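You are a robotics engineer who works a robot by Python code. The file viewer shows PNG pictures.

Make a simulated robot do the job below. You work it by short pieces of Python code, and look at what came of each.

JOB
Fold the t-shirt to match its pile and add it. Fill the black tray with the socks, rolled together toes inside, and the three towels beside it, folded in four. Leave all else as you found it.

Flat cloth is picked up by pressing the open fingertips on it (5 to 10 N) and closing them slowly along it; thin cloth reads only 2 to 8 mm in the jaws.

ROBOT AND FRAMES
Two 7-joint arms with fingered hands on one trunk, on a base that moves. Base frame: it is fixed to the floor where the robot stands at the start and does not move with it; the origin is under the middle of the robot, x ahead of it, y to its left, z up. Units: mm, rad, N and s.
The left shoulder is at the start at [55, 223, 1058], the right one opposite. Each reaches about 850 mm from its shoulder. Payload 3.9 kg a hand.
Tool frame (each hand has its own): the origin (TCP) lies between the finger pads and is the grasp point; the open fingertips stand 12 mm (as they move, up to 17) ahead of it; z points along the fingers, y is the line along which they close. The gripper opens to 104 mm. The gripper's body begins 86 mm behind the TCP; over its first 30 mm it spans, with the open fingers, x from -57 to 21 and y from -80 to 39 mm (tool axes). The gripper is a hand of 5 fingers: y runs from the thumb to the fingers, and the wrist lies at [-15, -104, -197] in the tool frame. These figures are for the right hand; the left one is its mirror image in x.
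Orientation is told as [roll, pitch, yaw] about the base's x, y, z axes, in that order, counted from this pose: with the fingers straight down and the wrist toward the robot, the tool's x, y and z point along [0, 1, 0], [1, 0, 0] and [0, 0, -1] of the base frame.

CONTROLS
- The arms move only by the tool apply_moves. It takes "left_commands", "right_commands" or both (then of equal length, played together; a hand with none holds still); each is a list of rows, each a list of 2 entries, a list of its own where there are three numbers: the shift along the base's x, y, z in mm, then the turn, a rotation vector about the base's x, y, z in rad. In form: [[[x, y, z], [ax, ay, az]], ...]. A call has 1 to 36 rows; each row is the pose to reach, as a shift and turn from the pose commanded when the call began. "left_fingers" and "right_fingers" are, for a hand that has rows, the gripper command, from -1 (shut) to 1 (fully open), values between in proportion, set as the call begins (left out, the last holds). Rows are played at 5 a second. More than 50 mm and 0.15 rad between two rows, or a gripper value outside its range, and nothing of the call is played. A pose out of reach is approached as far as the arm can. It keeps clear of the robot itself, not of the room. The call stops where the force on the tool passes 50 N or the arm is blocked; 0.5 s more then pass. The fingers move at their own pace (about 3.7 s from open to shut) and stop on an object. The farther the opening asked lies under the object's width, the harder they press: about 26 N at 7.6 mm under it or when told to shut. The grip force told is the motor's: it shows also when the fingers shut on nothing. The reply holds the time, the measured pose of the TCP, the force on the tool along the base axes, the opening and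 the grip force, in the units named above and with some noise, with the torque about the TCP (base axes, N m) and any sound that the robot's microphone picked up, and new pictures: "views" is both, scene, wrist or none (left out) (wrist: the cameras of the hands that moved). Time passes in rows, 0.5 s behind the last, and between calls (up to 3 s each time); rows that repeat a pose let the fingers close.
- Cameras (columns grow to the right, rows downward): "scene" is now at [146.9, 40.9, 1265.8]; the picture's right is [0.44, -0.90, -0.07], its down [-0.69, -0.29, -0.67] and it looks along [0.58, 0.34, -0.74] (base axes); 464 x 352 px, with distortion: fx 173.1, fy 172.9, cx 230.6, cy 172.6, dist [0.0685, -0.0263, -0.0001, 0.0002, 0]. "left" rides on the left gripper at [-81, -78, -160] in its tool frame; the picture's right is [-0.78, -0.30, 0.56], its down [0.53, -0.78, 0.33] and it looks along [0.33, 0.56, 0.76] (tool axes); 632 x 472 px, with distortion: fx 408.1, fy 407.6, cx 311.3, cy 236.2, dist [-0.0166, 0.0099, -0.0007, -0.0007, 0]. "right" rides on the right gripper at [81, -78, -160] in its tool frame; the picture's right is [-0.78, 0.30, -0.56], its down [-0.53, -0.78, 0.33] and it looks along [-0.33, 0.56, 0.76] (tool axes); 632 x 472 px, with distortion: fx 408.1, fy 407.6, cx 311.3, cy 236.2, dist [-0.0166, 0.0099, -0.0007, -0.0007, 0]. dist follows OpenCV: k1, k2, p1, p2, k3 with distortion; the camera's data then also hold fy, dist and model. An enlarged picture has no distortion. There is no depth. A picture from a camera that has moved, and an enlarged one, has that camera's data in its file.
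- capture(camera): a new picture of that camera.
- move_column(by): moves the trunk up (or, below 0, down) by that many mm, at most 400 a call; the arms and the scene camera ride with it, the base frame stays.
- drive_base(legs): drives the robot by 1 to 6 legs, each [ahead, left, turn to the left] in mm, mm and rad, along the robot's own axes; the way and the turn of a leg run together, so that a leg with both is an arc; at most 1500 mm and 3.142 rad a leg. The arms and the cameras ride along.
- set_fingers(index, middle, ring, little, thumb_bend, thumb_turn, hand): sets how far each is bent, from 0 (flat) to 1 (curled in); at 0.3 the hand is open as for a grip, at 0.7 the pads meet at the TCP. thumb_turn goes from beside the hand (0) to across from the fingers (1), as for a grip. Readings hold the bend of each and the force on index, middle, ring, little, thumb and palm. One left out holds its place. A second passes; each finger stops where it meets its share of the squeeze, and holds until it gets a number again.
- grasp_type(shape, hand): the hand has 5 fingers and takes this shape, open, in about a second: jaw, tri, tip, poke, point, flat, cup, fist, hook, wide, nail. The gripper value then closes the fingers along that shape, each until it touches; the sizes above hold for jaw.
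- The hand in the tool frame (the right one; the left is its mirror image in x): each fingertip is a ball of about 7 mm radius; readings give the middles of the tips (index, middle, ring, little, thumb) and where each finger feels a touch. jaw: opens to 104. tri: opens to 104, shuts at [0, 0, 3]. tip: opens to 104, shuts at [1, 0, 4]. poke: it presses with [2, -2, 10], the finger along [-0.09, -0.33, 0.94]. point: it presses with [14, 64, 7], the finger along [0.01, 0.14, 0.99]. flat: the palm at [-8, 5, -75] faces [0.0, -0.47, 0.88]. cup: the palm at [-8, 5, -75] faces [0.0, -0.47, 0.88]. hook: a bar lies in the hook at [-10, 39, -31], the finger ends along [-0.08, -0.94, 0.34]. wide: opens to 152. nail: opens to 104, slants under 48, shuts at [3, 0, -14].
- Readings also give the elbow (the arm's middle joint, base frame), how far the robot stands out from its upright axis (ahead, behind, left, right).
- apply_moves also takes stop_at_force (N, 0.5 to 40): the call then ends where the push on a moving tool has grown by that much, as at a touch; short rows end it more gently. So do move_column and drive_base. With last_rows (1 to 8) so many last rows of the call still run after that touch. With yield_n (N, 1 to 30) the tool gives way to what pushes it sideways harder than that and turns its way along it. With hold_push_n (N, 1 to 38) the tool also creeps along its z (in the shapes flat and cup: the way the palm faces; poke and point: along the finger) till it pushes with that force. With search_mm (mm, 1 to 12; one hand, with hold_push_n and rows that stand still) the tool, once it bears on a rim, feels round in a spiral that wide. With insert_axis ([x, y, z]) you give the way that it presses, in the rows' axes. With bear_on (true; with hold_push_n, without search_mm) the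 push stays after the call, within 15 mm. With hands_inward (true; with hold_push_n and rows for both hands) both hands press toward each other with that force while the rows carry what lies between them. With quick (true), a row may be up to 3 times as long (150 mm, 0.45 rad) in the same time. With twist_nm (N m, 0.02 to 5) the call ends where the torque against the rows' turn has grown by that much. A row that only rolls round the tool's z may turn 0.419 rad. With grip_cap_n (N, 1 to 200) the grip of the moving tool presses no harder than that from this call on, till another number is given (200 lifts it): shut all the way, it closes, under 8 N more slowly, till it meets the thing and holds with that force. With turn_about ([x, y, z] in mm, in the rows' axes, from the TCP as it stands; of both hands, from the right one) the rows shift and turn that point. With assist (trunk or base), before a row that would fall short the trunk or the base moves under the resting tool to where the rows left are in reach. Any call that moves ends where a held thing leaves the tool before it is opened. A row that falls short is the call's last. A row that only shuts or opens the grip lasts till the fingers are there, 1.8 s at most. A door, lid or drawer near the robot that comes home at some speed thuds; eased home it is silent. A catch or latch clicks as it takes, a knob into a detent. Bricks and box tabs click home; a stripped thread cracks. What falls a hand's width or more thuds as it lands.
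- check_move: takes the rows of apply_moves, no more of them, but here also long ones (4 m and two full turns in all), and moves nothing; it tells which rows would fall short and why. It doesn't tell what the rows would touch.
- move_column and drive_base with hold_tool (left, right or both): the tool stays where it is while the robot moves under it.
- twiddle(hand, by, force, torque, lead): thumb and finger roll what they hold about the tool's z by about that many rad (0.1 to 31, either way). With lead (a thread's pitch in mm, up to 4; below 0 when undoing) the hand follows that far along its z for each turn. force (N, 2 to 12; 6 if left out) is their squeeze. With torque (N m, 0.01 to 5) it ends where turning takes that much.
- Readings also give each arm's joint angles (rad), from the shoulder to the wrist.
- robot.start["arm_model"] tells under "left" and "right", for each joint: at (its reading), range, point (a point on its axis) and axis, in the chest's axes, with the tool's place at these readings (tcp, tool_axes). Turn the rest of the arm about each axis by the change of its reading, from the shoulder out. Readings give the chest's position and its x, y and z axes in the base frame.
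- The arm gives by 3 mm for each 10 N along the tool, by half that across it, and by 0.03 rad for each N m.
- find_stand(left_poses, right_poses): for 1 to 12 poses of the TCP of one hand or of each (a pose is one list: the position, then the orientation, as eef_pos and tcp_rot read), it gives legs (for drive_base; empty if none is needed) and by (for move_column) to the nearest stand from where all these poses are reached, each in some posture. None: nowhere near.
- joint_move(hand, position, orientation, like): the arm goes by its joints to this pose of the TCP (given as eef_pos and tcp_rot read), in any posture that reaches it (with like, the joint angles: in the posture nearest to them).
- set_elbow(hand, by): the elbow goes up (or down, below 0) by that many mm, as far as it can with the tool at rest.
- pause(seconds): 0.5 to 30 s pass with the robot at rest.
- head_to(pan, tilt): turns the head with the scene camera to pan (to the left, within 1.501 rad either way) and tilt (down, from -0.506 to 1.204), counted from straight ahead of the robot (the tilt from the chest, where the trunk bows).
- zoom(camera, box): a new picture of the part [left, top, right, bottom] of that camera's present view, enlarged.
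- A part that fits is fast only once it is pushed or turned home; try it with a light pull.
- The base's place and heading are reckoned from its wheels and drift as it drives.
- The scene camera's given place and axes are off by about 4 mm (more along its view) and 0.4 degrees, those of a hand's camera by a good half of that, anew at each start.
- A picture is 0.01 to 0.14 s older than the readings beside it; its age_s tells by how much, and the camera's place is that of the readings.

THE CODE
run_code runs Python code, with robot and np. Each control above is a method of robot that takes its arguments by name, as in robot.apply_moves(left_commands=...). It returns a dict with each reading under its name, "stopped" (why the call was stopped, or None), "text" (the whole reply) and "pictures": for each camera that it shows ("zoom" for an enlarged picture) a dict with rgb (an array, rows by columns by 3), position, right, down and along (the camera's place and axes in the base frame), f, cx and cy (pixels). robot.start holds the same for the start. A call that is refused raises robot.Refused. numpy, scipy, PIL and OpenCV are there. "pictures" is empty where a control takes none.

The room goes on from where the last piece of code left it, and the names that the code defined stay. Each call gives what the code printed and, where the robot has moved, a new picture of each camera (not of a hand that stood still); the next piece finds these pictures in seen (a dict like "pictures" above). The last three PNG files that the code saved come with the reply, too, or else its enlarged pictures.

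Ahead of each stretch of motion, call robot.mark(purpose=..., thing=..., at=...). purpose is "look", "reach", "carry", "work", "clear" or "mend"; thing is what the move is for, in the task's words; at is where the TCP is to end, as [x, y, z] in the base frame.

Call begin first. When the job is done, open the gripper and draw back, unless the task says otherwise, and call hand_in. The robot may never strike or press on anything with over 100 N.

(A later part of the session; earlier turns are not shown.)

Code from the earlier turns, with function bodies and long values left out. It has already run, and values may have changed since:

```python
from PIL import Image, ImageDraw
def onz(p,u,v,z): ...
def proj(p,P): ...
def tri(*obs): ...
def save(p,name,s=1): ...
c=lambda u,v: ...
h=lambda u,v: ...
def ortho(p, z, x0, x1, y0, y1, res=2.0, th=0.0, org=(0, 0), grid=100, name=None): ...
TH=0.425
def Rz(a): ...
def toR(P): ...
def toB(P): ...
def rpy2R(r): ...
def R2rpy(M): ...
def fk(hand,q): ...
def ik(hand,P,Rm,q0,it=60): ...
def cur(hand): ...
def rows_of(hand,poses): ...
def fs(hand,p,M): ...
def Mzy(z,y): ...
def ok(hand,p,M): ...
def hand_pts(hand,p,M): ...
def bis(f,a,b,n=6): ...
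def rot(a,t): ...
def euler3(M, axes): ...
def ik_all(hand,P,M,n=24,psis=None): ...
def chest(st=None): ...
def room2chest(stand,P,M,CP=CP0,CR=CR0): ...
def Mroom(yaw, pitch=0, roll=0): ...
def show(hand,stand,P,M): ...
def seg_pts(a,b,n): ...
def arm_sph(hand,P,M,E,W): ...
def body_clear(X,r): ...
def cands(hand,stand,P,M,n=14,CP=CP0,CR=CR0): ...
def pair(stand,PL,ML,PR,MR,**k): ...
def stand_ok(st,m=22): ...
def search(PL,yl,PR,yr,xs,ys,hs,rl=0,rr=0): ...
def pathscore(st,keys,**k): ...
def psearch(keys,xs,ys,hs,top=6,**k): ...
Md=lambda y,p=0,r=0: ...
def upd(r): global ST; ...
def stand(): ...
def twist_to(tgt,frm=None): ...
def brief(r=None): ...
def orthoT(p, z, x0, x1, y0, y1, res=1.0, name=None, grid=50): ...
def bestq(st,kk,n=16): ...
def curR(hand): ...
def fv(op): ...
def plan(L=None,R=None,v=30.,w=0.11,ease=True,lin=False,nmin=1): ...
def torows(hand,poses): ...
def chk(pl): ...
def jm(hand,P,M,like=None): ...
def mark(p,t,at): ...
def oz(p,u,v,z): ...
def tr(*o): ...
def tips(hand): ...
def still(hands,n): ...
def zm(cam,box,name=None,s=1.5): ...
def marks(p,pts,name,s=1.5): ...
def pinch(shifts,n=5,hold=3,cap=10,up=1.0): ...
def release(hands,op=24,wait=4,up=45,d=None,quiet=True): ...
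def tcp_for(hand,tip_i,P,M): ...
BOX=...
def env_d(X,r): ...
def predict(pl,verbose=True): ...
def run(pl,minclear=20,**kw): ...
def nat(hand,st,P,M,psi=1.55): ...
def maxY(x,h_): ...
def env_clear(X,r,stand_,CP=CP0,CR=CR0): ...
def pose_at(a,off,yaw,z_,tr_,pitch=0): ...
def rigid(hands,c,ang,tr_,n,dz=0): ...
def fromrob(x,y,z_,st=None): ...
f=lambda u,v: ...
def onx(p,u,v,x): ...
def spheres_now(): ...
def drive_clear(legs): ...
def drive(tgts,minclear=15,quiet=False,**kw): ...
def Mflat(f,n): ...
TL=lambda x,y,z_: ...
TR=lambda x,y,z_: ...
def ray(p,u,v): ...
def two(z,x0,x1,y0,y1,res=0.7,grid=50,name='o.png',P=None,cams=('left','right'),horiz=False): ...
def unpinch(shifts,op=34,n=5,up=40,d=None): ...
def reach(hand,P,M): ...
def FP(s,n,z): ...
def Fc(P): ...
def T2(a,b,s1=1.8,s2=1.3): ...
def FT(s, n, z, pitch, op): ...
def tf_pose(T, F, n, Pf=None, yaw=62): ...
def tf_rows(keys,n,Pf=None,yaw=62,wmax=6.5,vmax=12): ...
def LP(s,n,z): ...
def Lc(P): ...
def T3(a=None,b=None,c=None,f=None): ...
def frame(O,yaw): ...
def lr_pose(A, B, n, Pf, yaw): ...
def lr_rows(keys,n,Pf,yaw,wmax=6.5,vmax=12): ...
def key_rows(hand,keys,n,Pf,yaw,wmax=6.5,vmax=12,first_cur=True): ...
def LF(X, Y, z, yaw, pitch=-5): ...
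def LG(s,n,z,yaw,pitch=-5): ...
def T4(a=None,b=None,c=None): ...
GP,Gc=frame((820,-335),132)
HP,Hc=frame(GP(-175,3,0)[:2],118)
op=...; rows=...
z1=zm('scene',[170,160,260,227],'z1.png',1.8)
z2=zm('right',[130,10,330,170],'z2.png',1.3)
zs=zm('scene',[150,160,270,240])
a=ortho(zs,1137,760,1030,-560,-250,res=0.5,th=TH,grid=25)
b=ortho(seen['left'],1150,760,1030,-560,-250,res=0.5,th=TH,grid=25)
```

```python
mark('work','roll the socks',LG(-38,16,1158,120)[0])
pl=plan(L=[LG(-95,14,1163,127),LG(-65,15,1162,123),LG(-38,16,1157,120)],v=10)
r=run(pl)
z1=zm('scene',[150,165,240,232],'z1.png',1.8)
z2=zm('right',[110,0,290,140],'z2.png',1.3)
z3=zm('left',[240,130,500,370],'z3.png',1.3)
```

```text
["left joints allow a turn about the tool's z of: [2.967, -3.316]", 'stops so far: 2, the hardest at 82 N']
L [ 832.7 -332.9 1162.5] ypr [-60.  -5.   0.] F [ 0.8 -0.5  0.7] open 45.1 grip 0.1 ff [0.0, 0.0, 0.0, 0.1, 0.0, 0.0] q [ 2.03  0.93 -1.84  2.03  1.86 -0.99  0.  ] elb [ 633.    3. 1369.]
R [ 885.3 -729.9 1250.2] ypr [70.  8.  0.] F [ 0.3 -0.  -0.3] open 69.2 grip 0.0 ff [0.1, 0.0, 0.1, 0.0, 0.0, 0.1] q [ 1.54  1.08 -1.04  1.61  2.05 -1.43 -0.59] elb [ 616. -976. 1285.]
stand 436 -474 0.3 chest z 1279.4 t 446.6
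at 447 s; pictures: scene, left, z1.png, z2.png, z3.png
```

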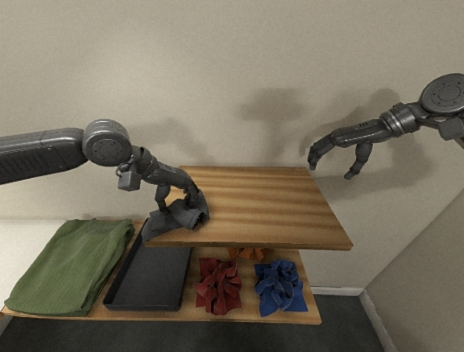

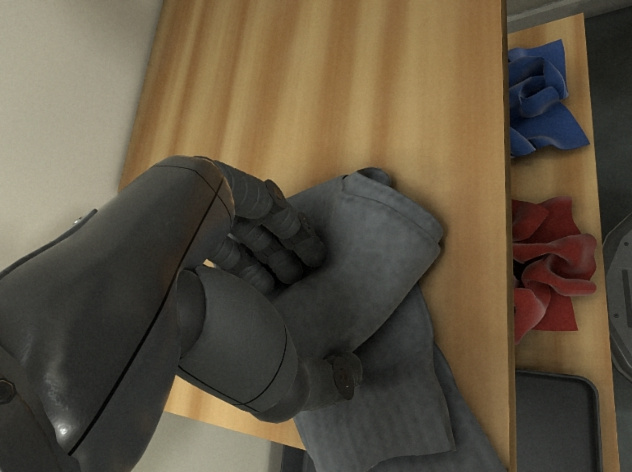

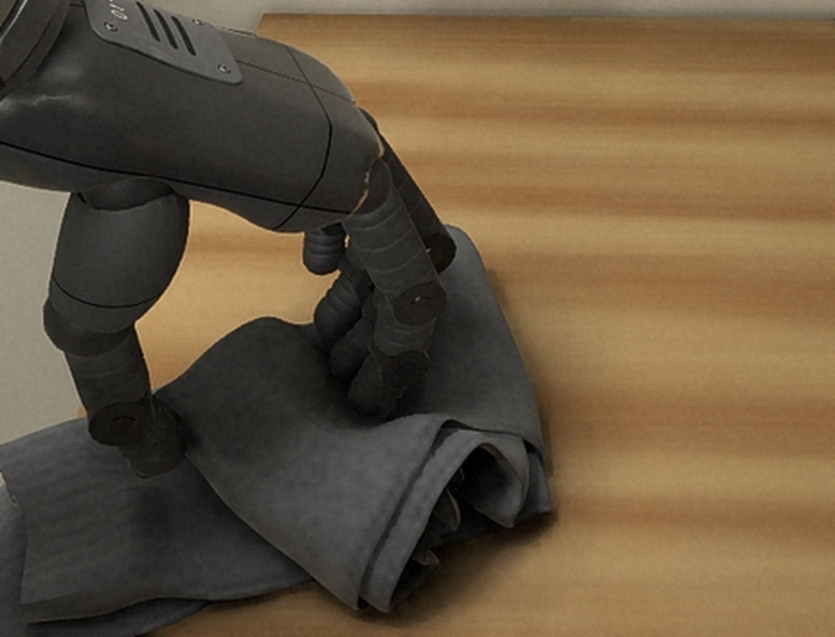

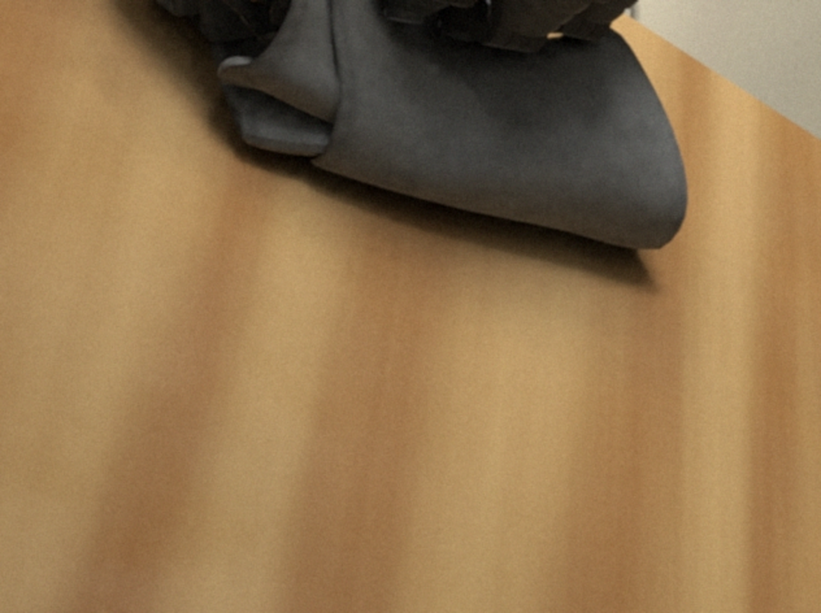

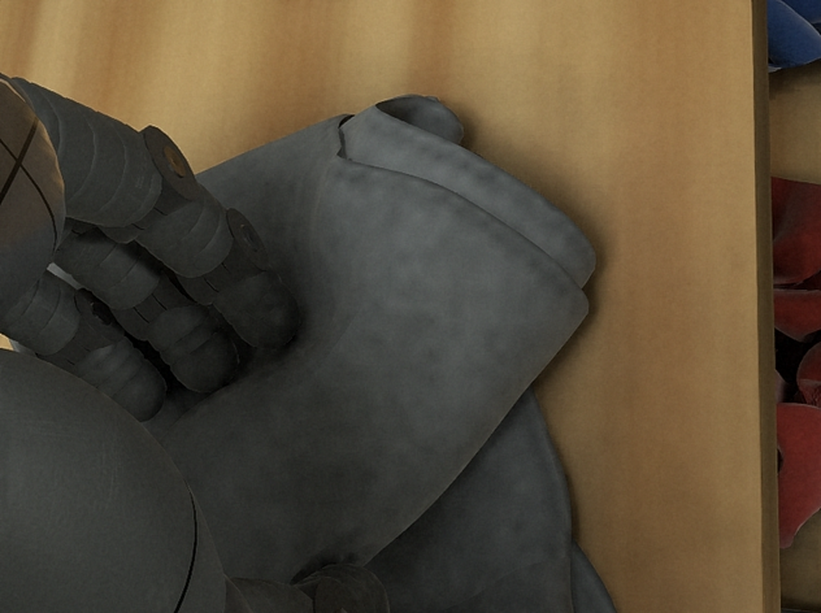

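```python
zs=zm('scene',[130,170,240,255],'z1.png',1.8)
a=ortho(zs,1137,700,960,-480,-200,res=0.5,th=TH,grid=25)
b=ortho(seen['left'],1150,700,960,-480,-200,res=0.5,th=TH,grid=25)
Image.fromarray(np.hstack([a,b])).save('o.png')
print(tips('left'))
```

```text
[[ 842.7 -362.1 1156.7]
 [ 857.2 -352.5 1156.4]
 [ 872.  -345.1 1160.3]
 [ 886.8 -339.1 1171.9]
 [ 818.2 -306.1 1162.2]]
at 447 s; pictures: z1.png, o.png
```

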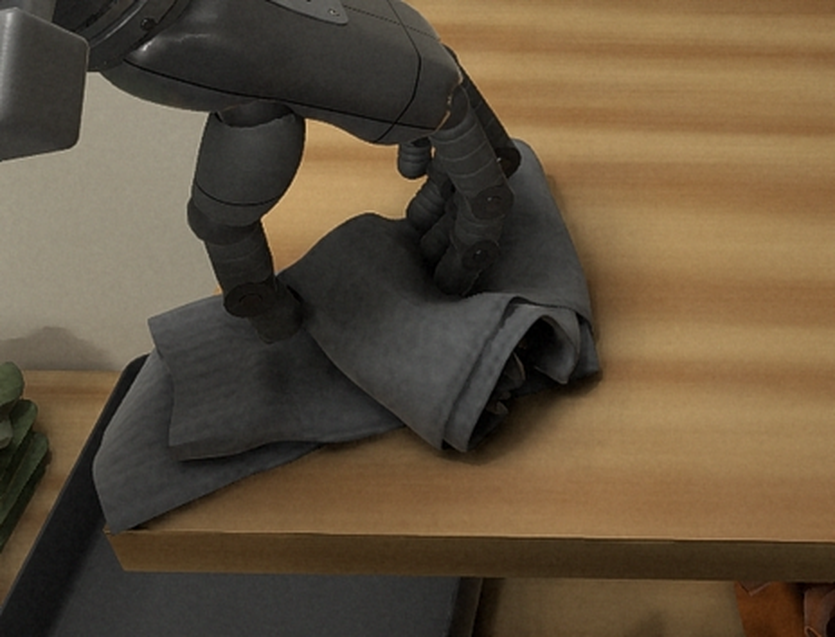

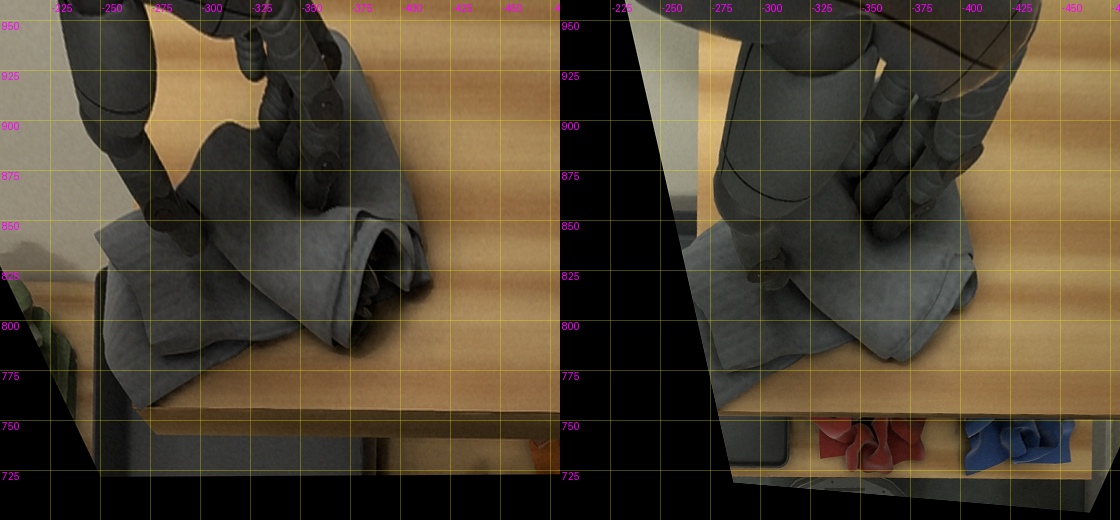

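```python
KP,Kc=frame((832,-338),132)
mark('mend','roll of socks, which slid to the shelf corner',KP(0,0,1152))
rows,op=key_rows('left',[((-25,1157),(33,1162)),((-26,1148),(33,1152))],-2,KP,132,vmax=6)
r=run({'left':rows},quiet=True)
rows,op=key_rows('left',[((-26,1148),(33,1152)),((-8,1148),(7,1149.5))],-2,KP,132)
r=run({'left':rows},lf=0,hold=3,grip_cap_n=12,force=True)
p,M=curR('left')
r=run(plan(L=[(p+[8,-14,18],Md(-52,-4)),(p+[32,-62,24],Md(-66,0))],v=12))
z1=zm('scene',[150,160,250,235],'z1.png',1.8)
z2=zm('right',[110,0,310,160],'z2.png',1.3)
z3=zm('left',[240,130,500,370],'z3.png',1.3)
```

```text
["left joints allow a turn about the tool's z of: [3.142, -2.967]", 'stops so far: 2, the hardest at 82 N']
L [ 832.4 -340.5 1154.4] ypr [-48.  -6.   0.] F [ 2.  -0.8  7.2] open 0.0 grip 12.9 ff [0.1, 0.1, 0.0, 0.1, 0.1, 0.1] q [ 2.09  0.9  -1.91  2.09  1.7  -0.96  0.35] elb [ 635.   -4. 1383.]
R [ 885.4 -730.4 1250.1] ypr [70.  8.  0.] F [ 0.2  0.1 -0.2] open 69.2 grip 0.0 ff [0.0, 0.0, 0.1, 0.0, 0.0, 0.0] q [ 1.54  1.08 -1.04  1.61  2.05 -1.44 -0.59] elb [ 616. -976. 1285.]
stand 436 -474 0.3 chest z 1279.4 t 450.5
["left joints allow a turn about the tool's z of: [2.793, -3.491]", 'stops so far: 2, the hardest at 82 N']
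L [ 862.7 -401.7 1174.2] ypr [-66.  -1.  -0.] F [ 0.3  0.3 -0.2] open 0.0 grip 11.7 ff [0.0, 0.0, 0.1, 0.0, 0.1, 0.0] q [ 1.97  0.74 -1.78  1.88  1.92 -0.91 -0.08] elb [ 677.  -41. 1375.]
R [ 885.3 -730.2 1250.2] ypr [70.  8.  0.] F [0.2 0.2 0. ] open 69.2 grip 0.1 ff [0.1, 0.1, 0.1, 0.0, 0.1, 0.0] q [ 1.54  1.08 -1.04  1.62  2.05 -1.44 -0.59] elb [ 615. -976. 1285.]
stand 436 -474 0.3 chest z 1279.0 t 453.2
at 453 s; pictures: scene, left, z1.png, z2.png, z3.png
```

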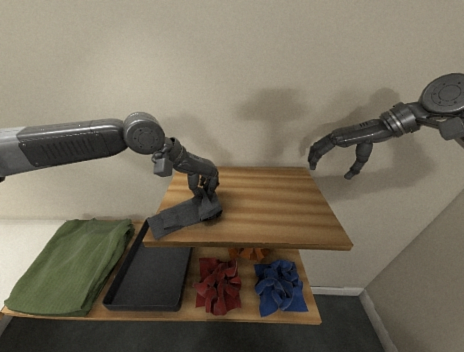

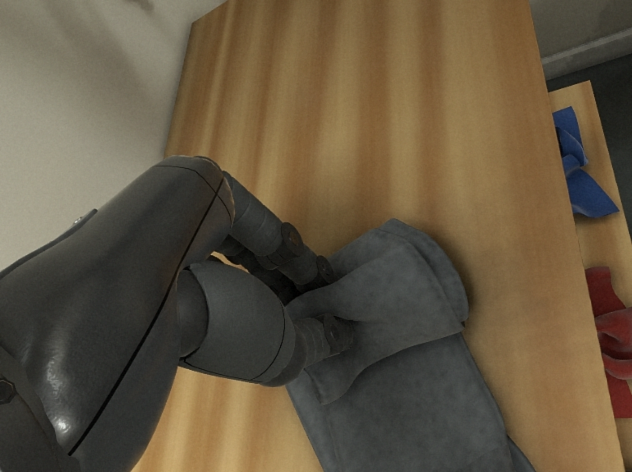

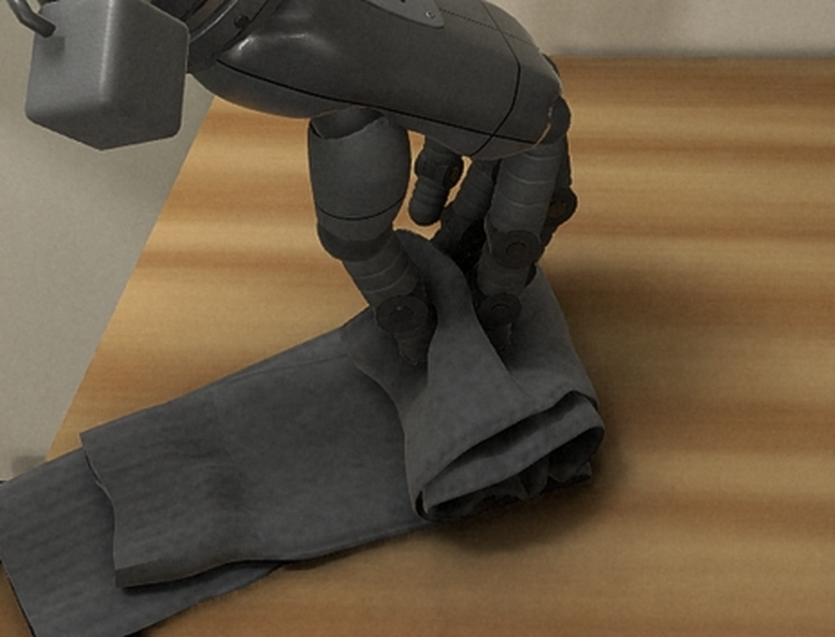

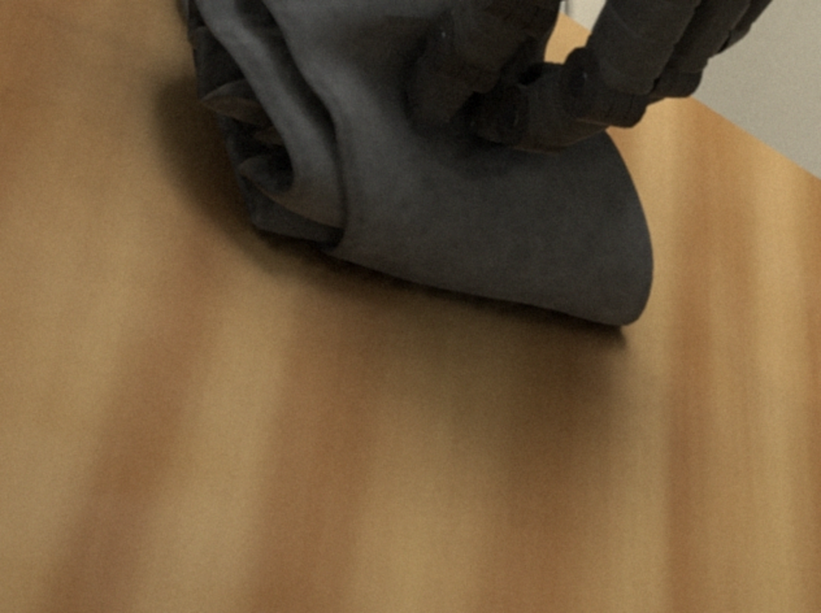

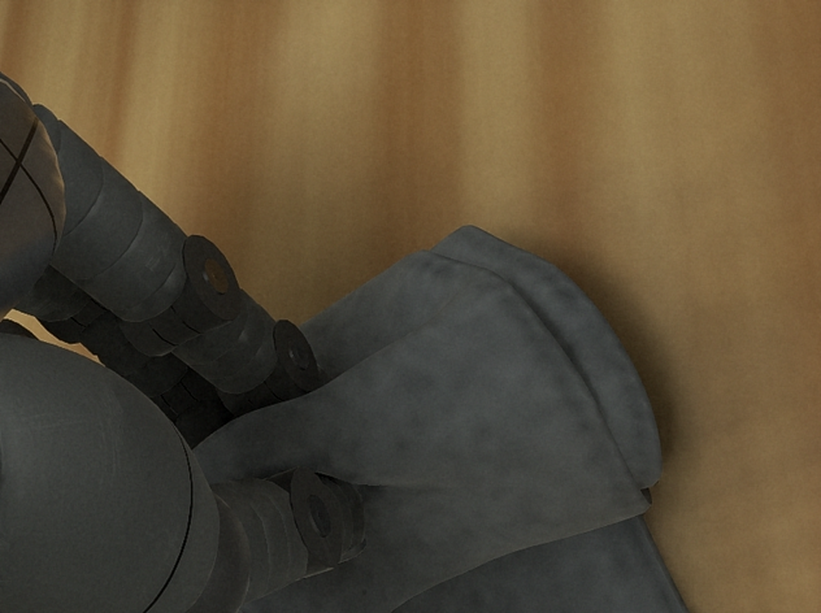

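```python
p,M=curR('left')
KP,Kc=frame(p[:2],112)
mark('work','roll the socks',KP(84,4,1158))
pl=plan(L=[(KP(30,2,1180),Md(-66,8)),(KP(62,3,1174),Md(-64,20)),(KP(84,4,1160),Md(-63,30))],v=10)
predict(pl)
r=run(pl)
z1=zm('scene',[140,165,240,240],'z1.png',1.8)
z2=zm('right',[110,0,310,160],'z2.png',1.3)
z3=zm('left',[240,130,500,370],'z3.png',1.3)
```

```text
pred left {} elbow end [ 542.   61. 1287.] q [ 1.65  1.32 -1.66  2.15  2.18 -0.46 -0.66]
["left joints allow a turn about the tool's z of: [3.142, 0.0]", 'stops so far: 2, the hardest at 82 N']
L [ 834.8 -322.  1160.9] ypr [-63.  30.   0.] F [ 0.6 -0.5  1. ] open 0.0 grip 11.5 ff [0.0, 0.1, 0.0, 0.0, 0.0, 0.0] q [ 1.65  1.32 -1.66  2.15  2.16 -0.46 -0.64] elb [ 542.   63. 1286.]
R [ 885.  -729.3 1250.4] ypr [70.  8.  0.] F [ 0.3  0.3 -0.1] open 69.2 grip 0.1 ff [0.1, 0.1, 0.0, 0.0, 0.0, 0.0] q [ 1.54  1.08 -1.04  1.61  2.05 -1.44 -0.59] elb [ 616. -976. 1285.]
stand 436 -474 0.3 chest z 1279.4 t 455.8
at 458 s; pictures: scene, left, z1.png, z2.png, z3.png
```

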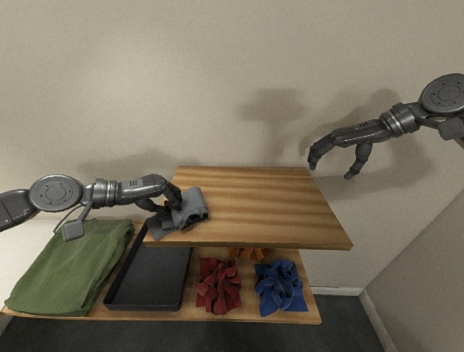

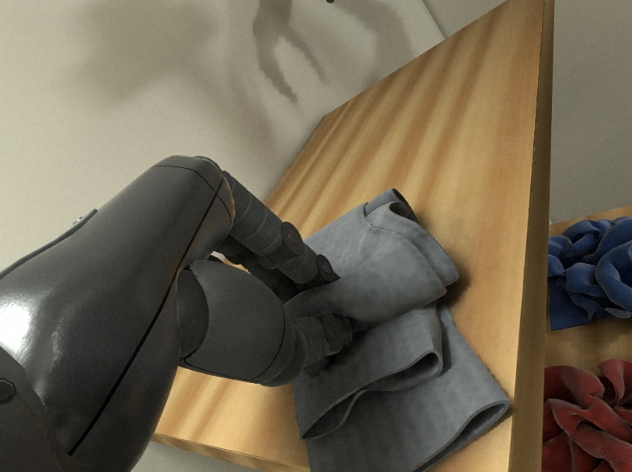

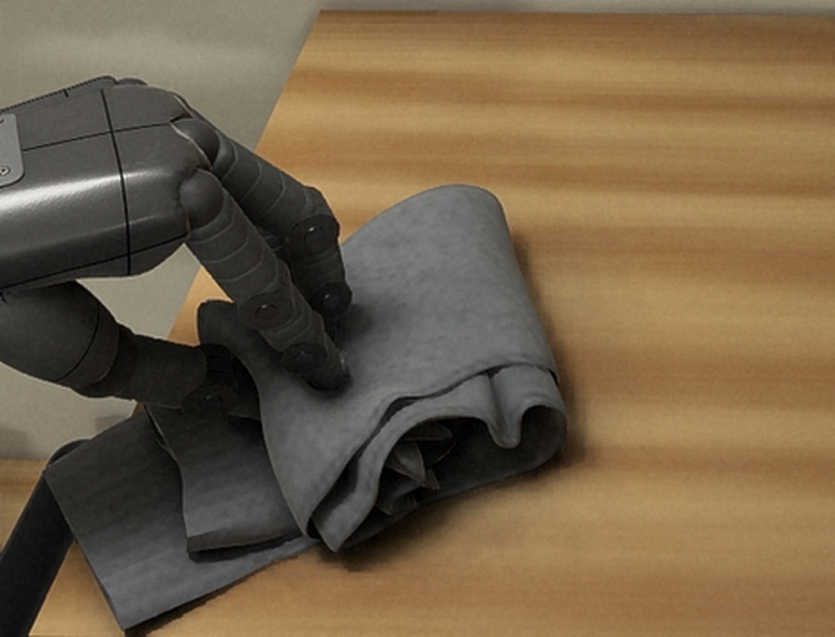

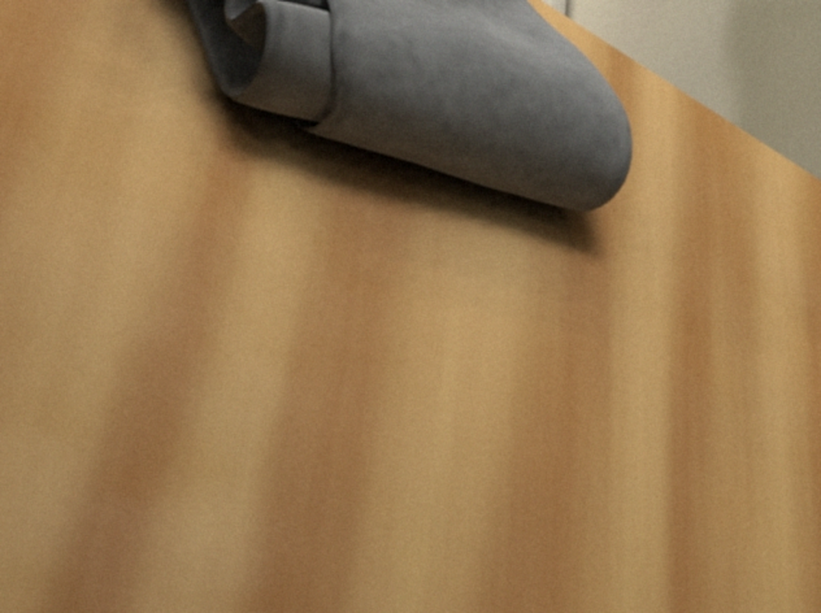

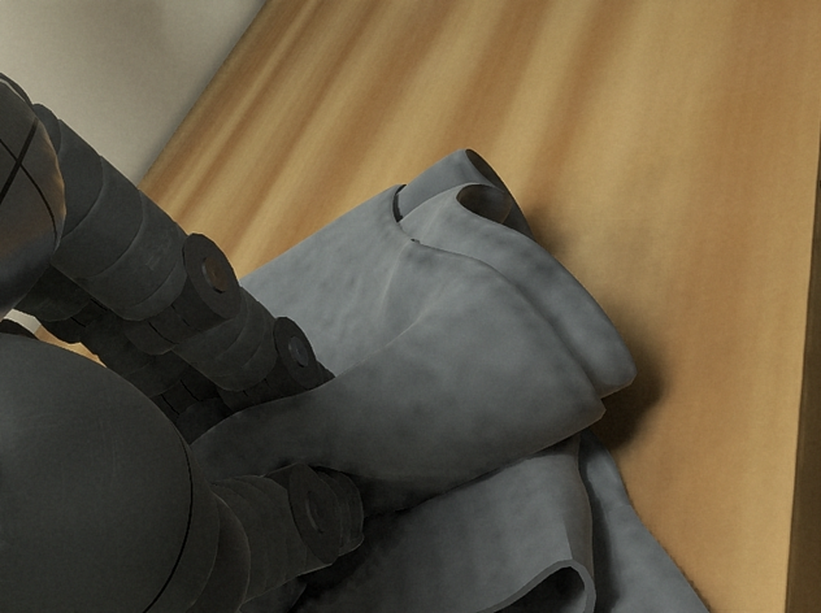

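```python
mark('mend','socks: undo the loose roll',(915,-470,1270))
pl=plan(L=[((850,-355,1200),Md(-64,15)),((888,-425,1245),Md(-78,3)),((915,-470,1272),Md(-95,0))],v=18)
predict(pl)
r=run(pl)
z1=zm('scene',[150,120,290,235],'z1.png',1.8)
z2=zm('right',[110,0,390,210],'z2.png',1.3)
```

```text
pred left {} elbow end [ 738. -155. 1389.] q [ 1.92  0.36 -1.54  1.2   2.28 -1.35 -0.77]
["left joints allow a turn about the tool's z of: [0.873, -2.967]", 'stops so far: 2, the hardest at 82 N']
L [ 915.  -470.8 1271.1] ypr [-95.  -0.   0.] F [ 0.3 -0.3 -0.2] open 0.0 grip 11.7 ff [0.0, 0.0, 0.0, 0.0, 0.0, 0.1] q [ 1.93  0.36 -1.55  1.22  2.28 -1.34 -0.76] elb [ 736. -152. 1390.]
R [ 885.3 -730.5 1250.2] ypr [70.  8.  0.] F [-0.1  0.4 -0.5] open 69.2 grip 0.1 ff [0.0, 0.0, 0.1, 0.0, 0.0, 0.0] q [ 1.54  1.08 -1.04  1.62  2.05 -1.43 -0.59] elb [ 616. -976. 1285.]
stand 436 -474 0.3 chest z 1279.4 t 461.1
at 462 s; pictures: scene, left, z1.png, z2.png
```

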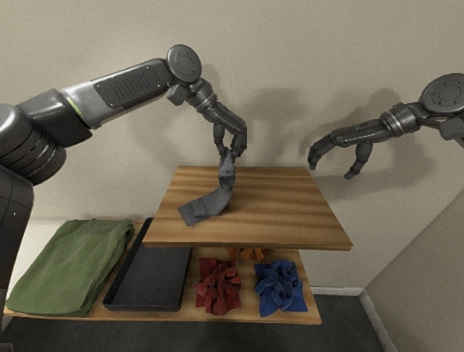

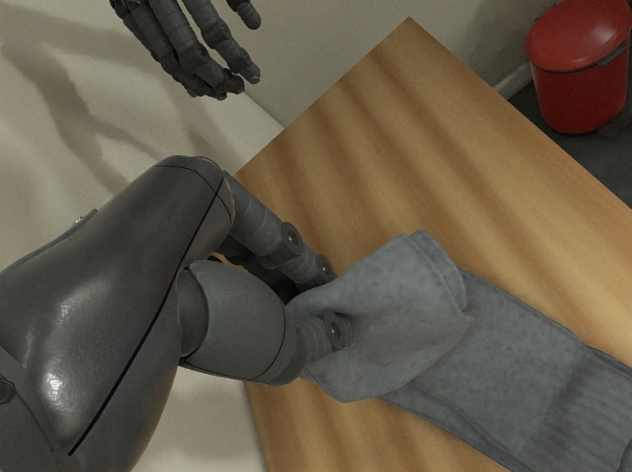

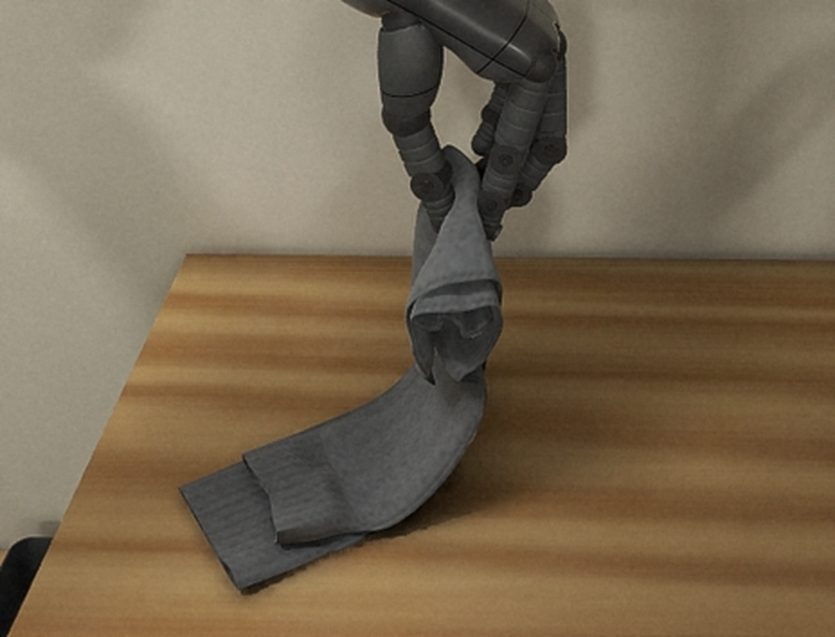

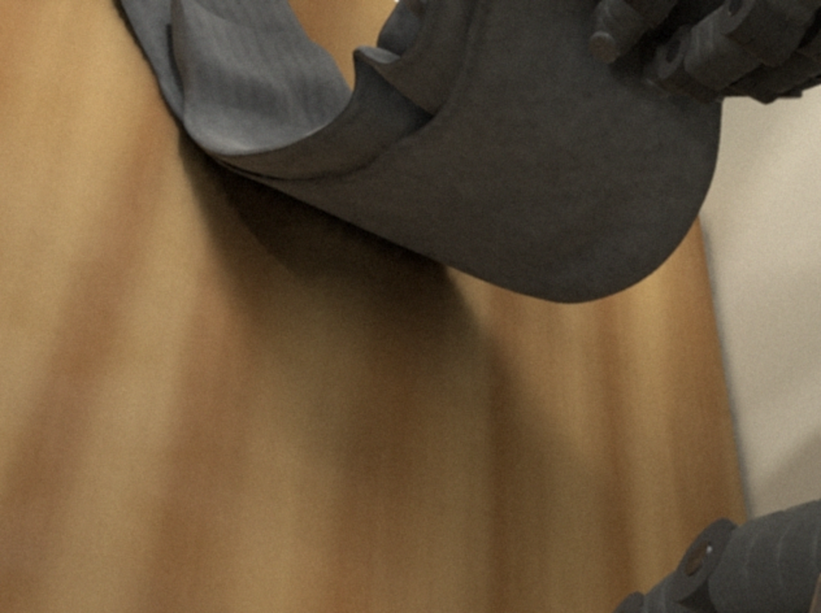

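```python
z1=zm('scene',[205,140,255,200],'z1.png',2.2)
z3=zm('left',[280,210,500,420],'z3.png',1.3)
z2=zm('right',[180,0,340,120],'z2.png',1.3)
print(z1['rgb'].shape)
```

```text
(354, 464, 3)
at 462 s; pictures: z1.png, z3.png, z2.png
```

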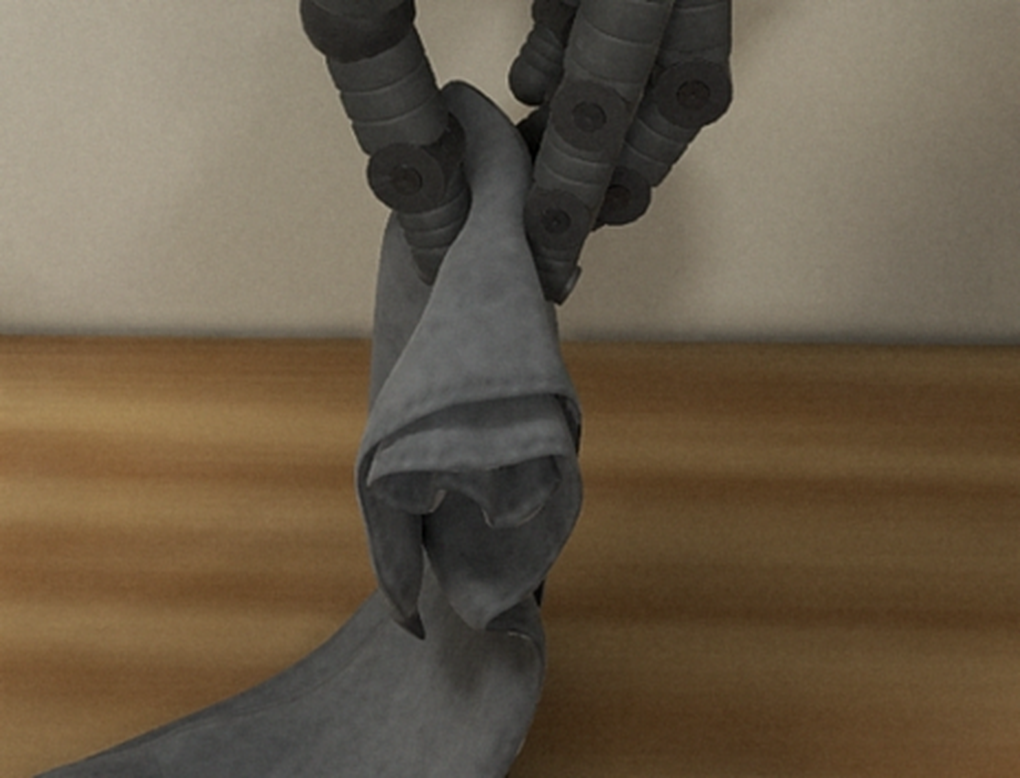

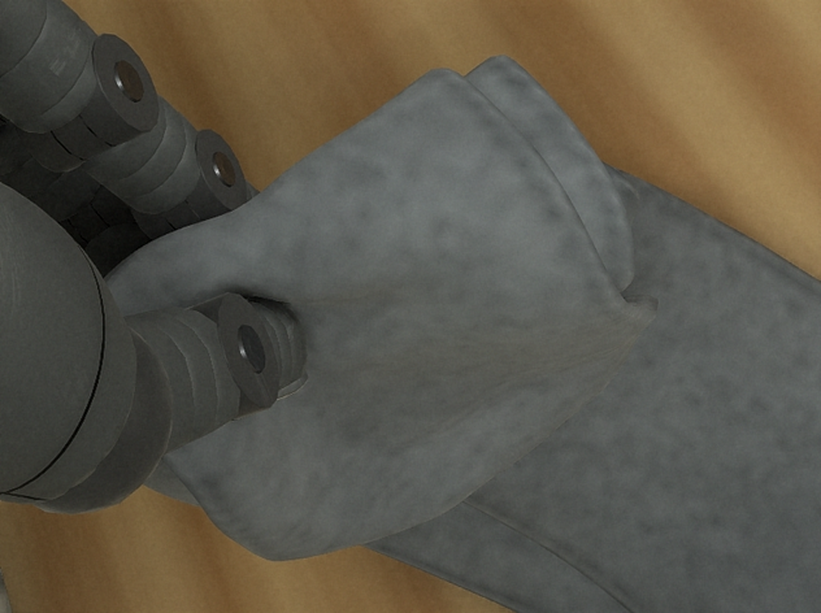

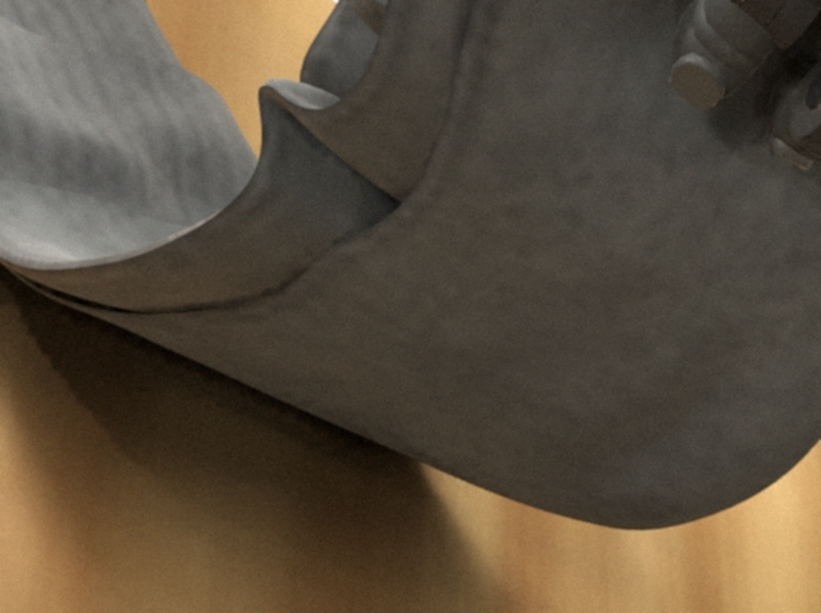

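```python
mark('mend','socks: let the legs hang even',(890,-425,1385))
pl=plan(L=[((898,-445,1335),Md(-92,3)),((888,-420,1385),Md(-88,6))],v=20)
print(chk(pl)[:1]);predict(pl)
r=run(pl)
z1=zm('scene',[130,85,310,235],'z1.png',1.8)
```

```text
['every row is in reach']
pred left {} elbow end [ 702. -113. 1428.] q [ 2.08  0.5  -1.46  1.22  2.37 -1.44 -0.63]
["left joints allow a turn about the tool's z of: [0.698, -3.142]", 'stops so far: 2, the hardest at 82 N']
L [ 888.7 -420.4 1384.9] ypr [-88.   6.   0.] F [ 0.3 -0.3 -0.3] open 0.0 grip 12.1 ff [0.0, 0.0, 0.0, 0.1, 0.0, 0.0] q [ 2.09  0.49 -1.48  1.21  2.38 -1.44 -0.64] elb [ 701. -112. 1430.]
R [ 885.5 -730.7 1249.9] ypr [70.  8.  0.] F [ 0.1 -0.6 -0.6] open 69.2 grip 0.0 ff [0.1, 0.0, 0.0, 0.0, 0.1, 0.0] q [ 1.54  1.08 -1.04  1.62  2.05 -1.43 -0.59] elb [ 616. -976. 1285.]
stand 436 -474 0.3 chest z 1279.4 t 463.6
at 464 s; pictures: scene, left, z1.png
```

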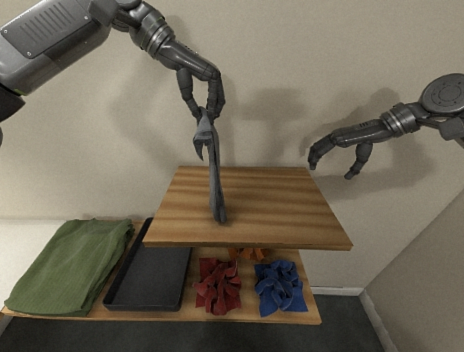

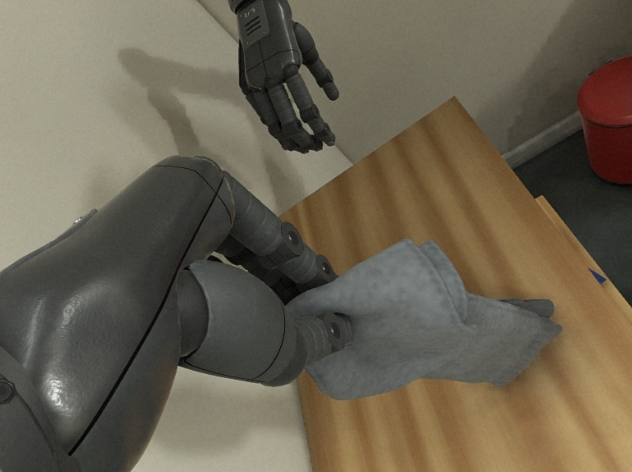

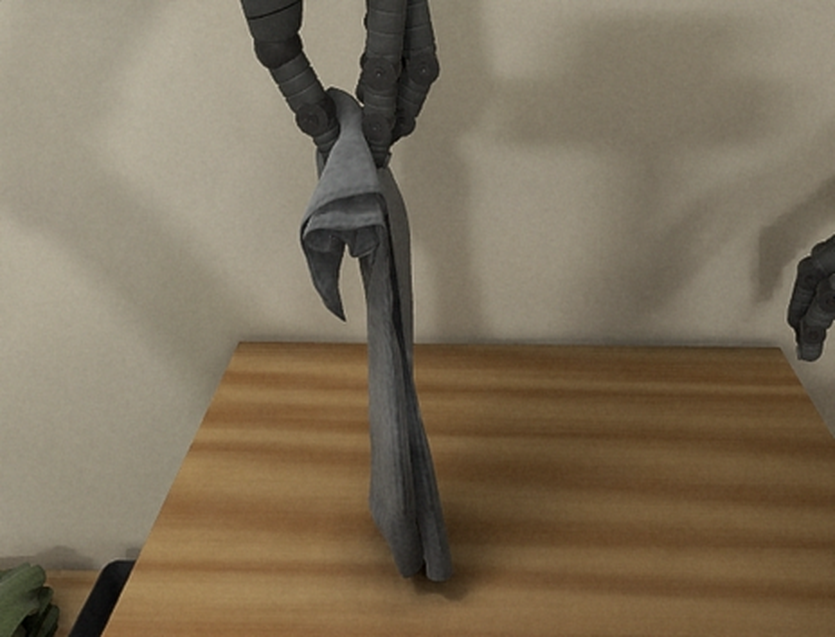

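```python
pL=seen['left']
print('near corner',tr((z1,412/1.8,577/1.8),(pL,562,330)),tr((z1,440/1.8,580/1.8),(pL,553,306)))
print('far corner',tr((z1,372/1.8,508/1.8),(pL,503,386)))
ML=Md(-90,4)
pl=plan(L=[((888,-462,1400),Md(-90,6)),((888,-478,1378),Md(-90,6)),((888,-425,1322),ML),((888,-330,1230),ML),((888,-238,1160),ML)],v=22)
print(chk(pl)[:1]);predict(pl)
for P,M in (((880,-330,1480),Md(-90,10)),((880,-300,1480),Md(-90,25)),((880,-600,1160),Md(-100,35)),((880,-620,1146),Md(-105,-10))):
    print(P,[l[:200] for l in reach('left',P,M)][:1])
print(BOX)
```

```text
near corner (array([ 803.2, -438. , 1148.3]), [4.7, 4.7]) (array([ 798.3, -456.1, 1152.7]), [3.4, 3.4])
far corner (array([ 865.3, -411.7, 1145.1]), [0.1, 0.1])
['every row is in reach']
pred left {} elbow end [ 634.   14. 1311.] q [ 1.73  1.   -1.58  1.53  2.28 -1.33 -1.08]
(880, -330, 1480) ['every row is in reach']
(880, -300, 1480) ['every row is in reach']
(880, -600, 1160) ['every row is in reach']
(880, -620, 1146) ['every row is in reach']
{'table': ([150, 287, 780], [1085, 1040, 801]), 'shelf': ([693, -745, 780], [1085, 287, 803]), 'pile': ([705, -45, 800], [1070, 260, 872]), 'tray': ([715, -320, 800], [1065, -70, 860]), 'upper': ([757, -757, 1103], [1085, -263, 1130]), 'blue': ([-900, 425, 780], [150, 1040, 803]), 'lshelf': ([-900, 780, 1090], [-125, 1040, 1180]), 'bracket': ([860, -312, 1010], [1085, -274, 1105]), 'bracket2': ([860, -725, 1010], [1085, -685, 1105])}
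at 464 s; pictures: scene
```

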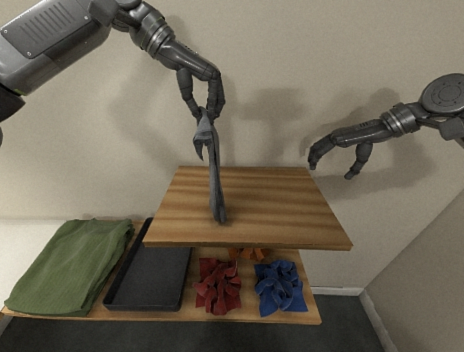

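```python
mark('mend','socks: lay them flat again',(918,-238,1162))
MR=Md(70,0)
pr0=curR('right')
pl=plan(L=[((912,-462,1388),Md(-90,6)),((918,-455,1362),Md(-90,6)),((918,-400,1308),ML),((918,-320,1232),ML),((918,-238,1162),ML)],
        R=[(pr0[0],pr0[1]),(pr0[0],pr0[1]),((883,-680,1245),Md(70,6)),((878,-560,1225),Md(70,3)),((872,-440,1195),MR)],v=22)
print(chk(pl)[:1]);predict(pl)
r=run(pl,rf=44)
zs=zm('scene',[110,140,270,250],'z1.png',1.8)
```

```text
['every row is in reach']
pred left {} elbow end [ 656.   -4. 1312.] q [ 1.72  0.92 -1.57  1.38  2.28 -1.37 -1.13]
pred right {} elbow end [ 752. -816. 1304.] q [ 1.64  0.43 -1.3   1.7   1.62 -1.22  0.08]
["left joints allow a turn about the tool's z of: [1.745, -4.189]", "right joints allow a turn about the tool's z of: [3.142, -1.92]", 'stops so far: 2, the hardest at 82 N']
L [ 917.3 -237.2 1162.2] ypr [-90.   4.   0.] F [ 0.3 -0.1 -0.3] open 0.0 grip 12.2 ff [0.0, 0.0, 0.0, 0.0, 0.0, 0.0] q [ 1.7   0.92 -1.54  1.4   2.26 -1.37 -1.11] elb [ 654.    0. 1309.]
R [ 871.4 -440.2 1197.5] ypr [70.  0. -0.] F [ 0.6  0.3 -0.4] open 44.4 grip 0.1 ff [0.0, 0.0, 0.1, 0.1, 0.0, 0.0] q [ 1.63  0.44 -1.28  1.71  1.62 -1.23  0.07] elb [ 749. -816. 1304.]
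stand 436 -474 0.3 chest z 1279.4 t 469.6
at 470 s; pictures: scene, right, left, z1.png
```

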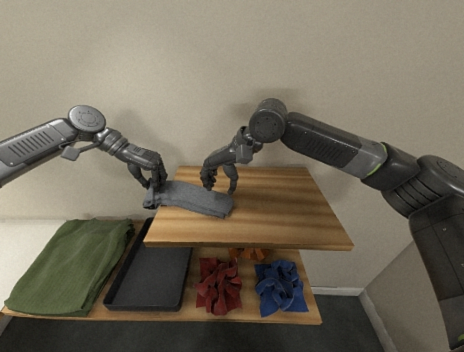

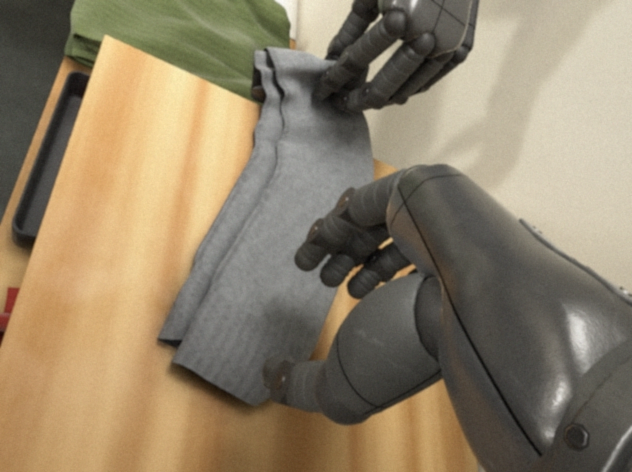

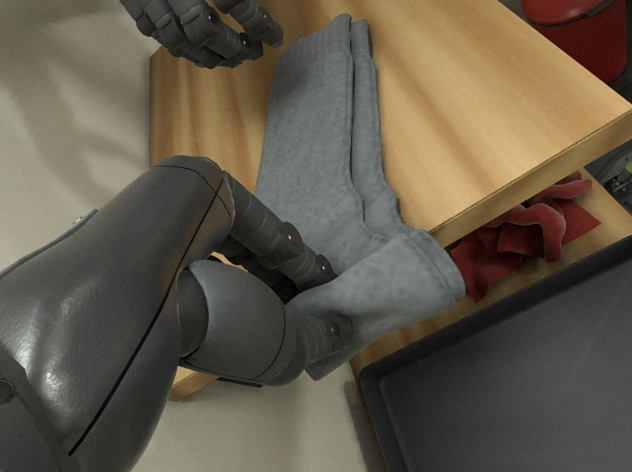

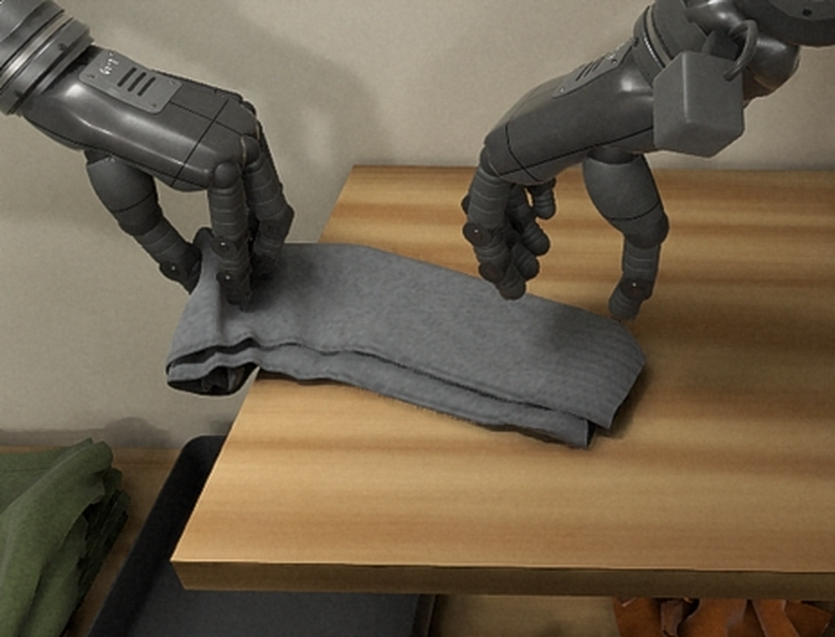

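```python
print(oz(seen['right'],172,362,1138),oz(seen['right'],254,406,1138),oz(seen['right'],158,339,1134),oz(seen['right'],250,160,1136),oz(seen['right'],372,150,1136))
mark('mend','socks: hold the legs while the toes uncurl',(878,-432,1146))
r=run(plan(R=[((880,-432,1151),MR)],v=14),quiet=True)
r=run(still(['right'],4),hold_push_n=3,force=True)
p,M=curR('left')
r=run({'left':[(p,M)]*2+[(p+[0,4,0],M),(p+[0,10,3],M),(p+[0,16,14],M),(p+[0,16,32],M),(p+[0,8,50],M)]},lf=36)
zs=zm('scene',[100,150,260,270],'z1.png',1.8)
```

```text
[ 830.1 -459.9 1138. ] [ 877.9 -479.2 1138. ] [ 822.3 -448.6 1134. ] [ 863.4 -322.  1136. ] [ 979.  -264.8 1136. ]
["right joints allow a turn about the tool's z of: [3.316, -1.92]", 'stops so far: 2, the hardest at 82 N']
L [ 917.4 -237.  1162.1] ypr [-90.   4.   0.] F [ 0.2 -0.3 -0.1] open 0.0 grip 12.1 ff [0.0, 0.1, 0.0, 0.0, 0.0, 0.0] q [ 1.7   0.92 -1.54  1.4   2.26 -1.37 -1.11] elb [ 654.    0. 1309.]
R [ 880.4 -431.  1146.2] ypr [70. -0.  0.] F [0.  0.  0.6] open 44.0 grip 0.2 ff [0.1, 0.0, 0.0, 0.0, 0.1, 0.0] q [ 1.56  0.43 -1.35  1.7   1.55 -1.14  0.07] elb [ 752. -813. 1280.]
stand 436 -474 0.3 chest z 1279.4 t 472.0
["left joints allow a turn about the tool's z of: [1.047, -4.189]", 'stops so far: 2, the hardest at 82 N']
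L [ 917.6 -229.6 1212.6] ypr [-90.   4.   0.] F [0.5 0.3 0.2] open 36.3 grip 0.1 ff [0.0, 0.0, 0.0, 0.0, 0.1, 0.0] q [ 1.79  0.9  -1.53  1.33  2.3  -1.47 -1.08] elb [ 655.   -5. 1329.]
R [ 880.6 -431.9 1145.7] ypr [70. -0.  0.] F [0.  0.8 1.3] open 44.4 grip 0.0 ff [0.0, 0.0, 0.0, 0.1, 0.1, 0.1] q [ 1.56  0.43 -1.35  1.7   1.55 -1.14  0.06] elb [ 752. -813. 1280.]
stand 436 -474 0.3 chest z 1279.3 t 474.5
at 475 s; pictures: scene, right, left, z1.png
```

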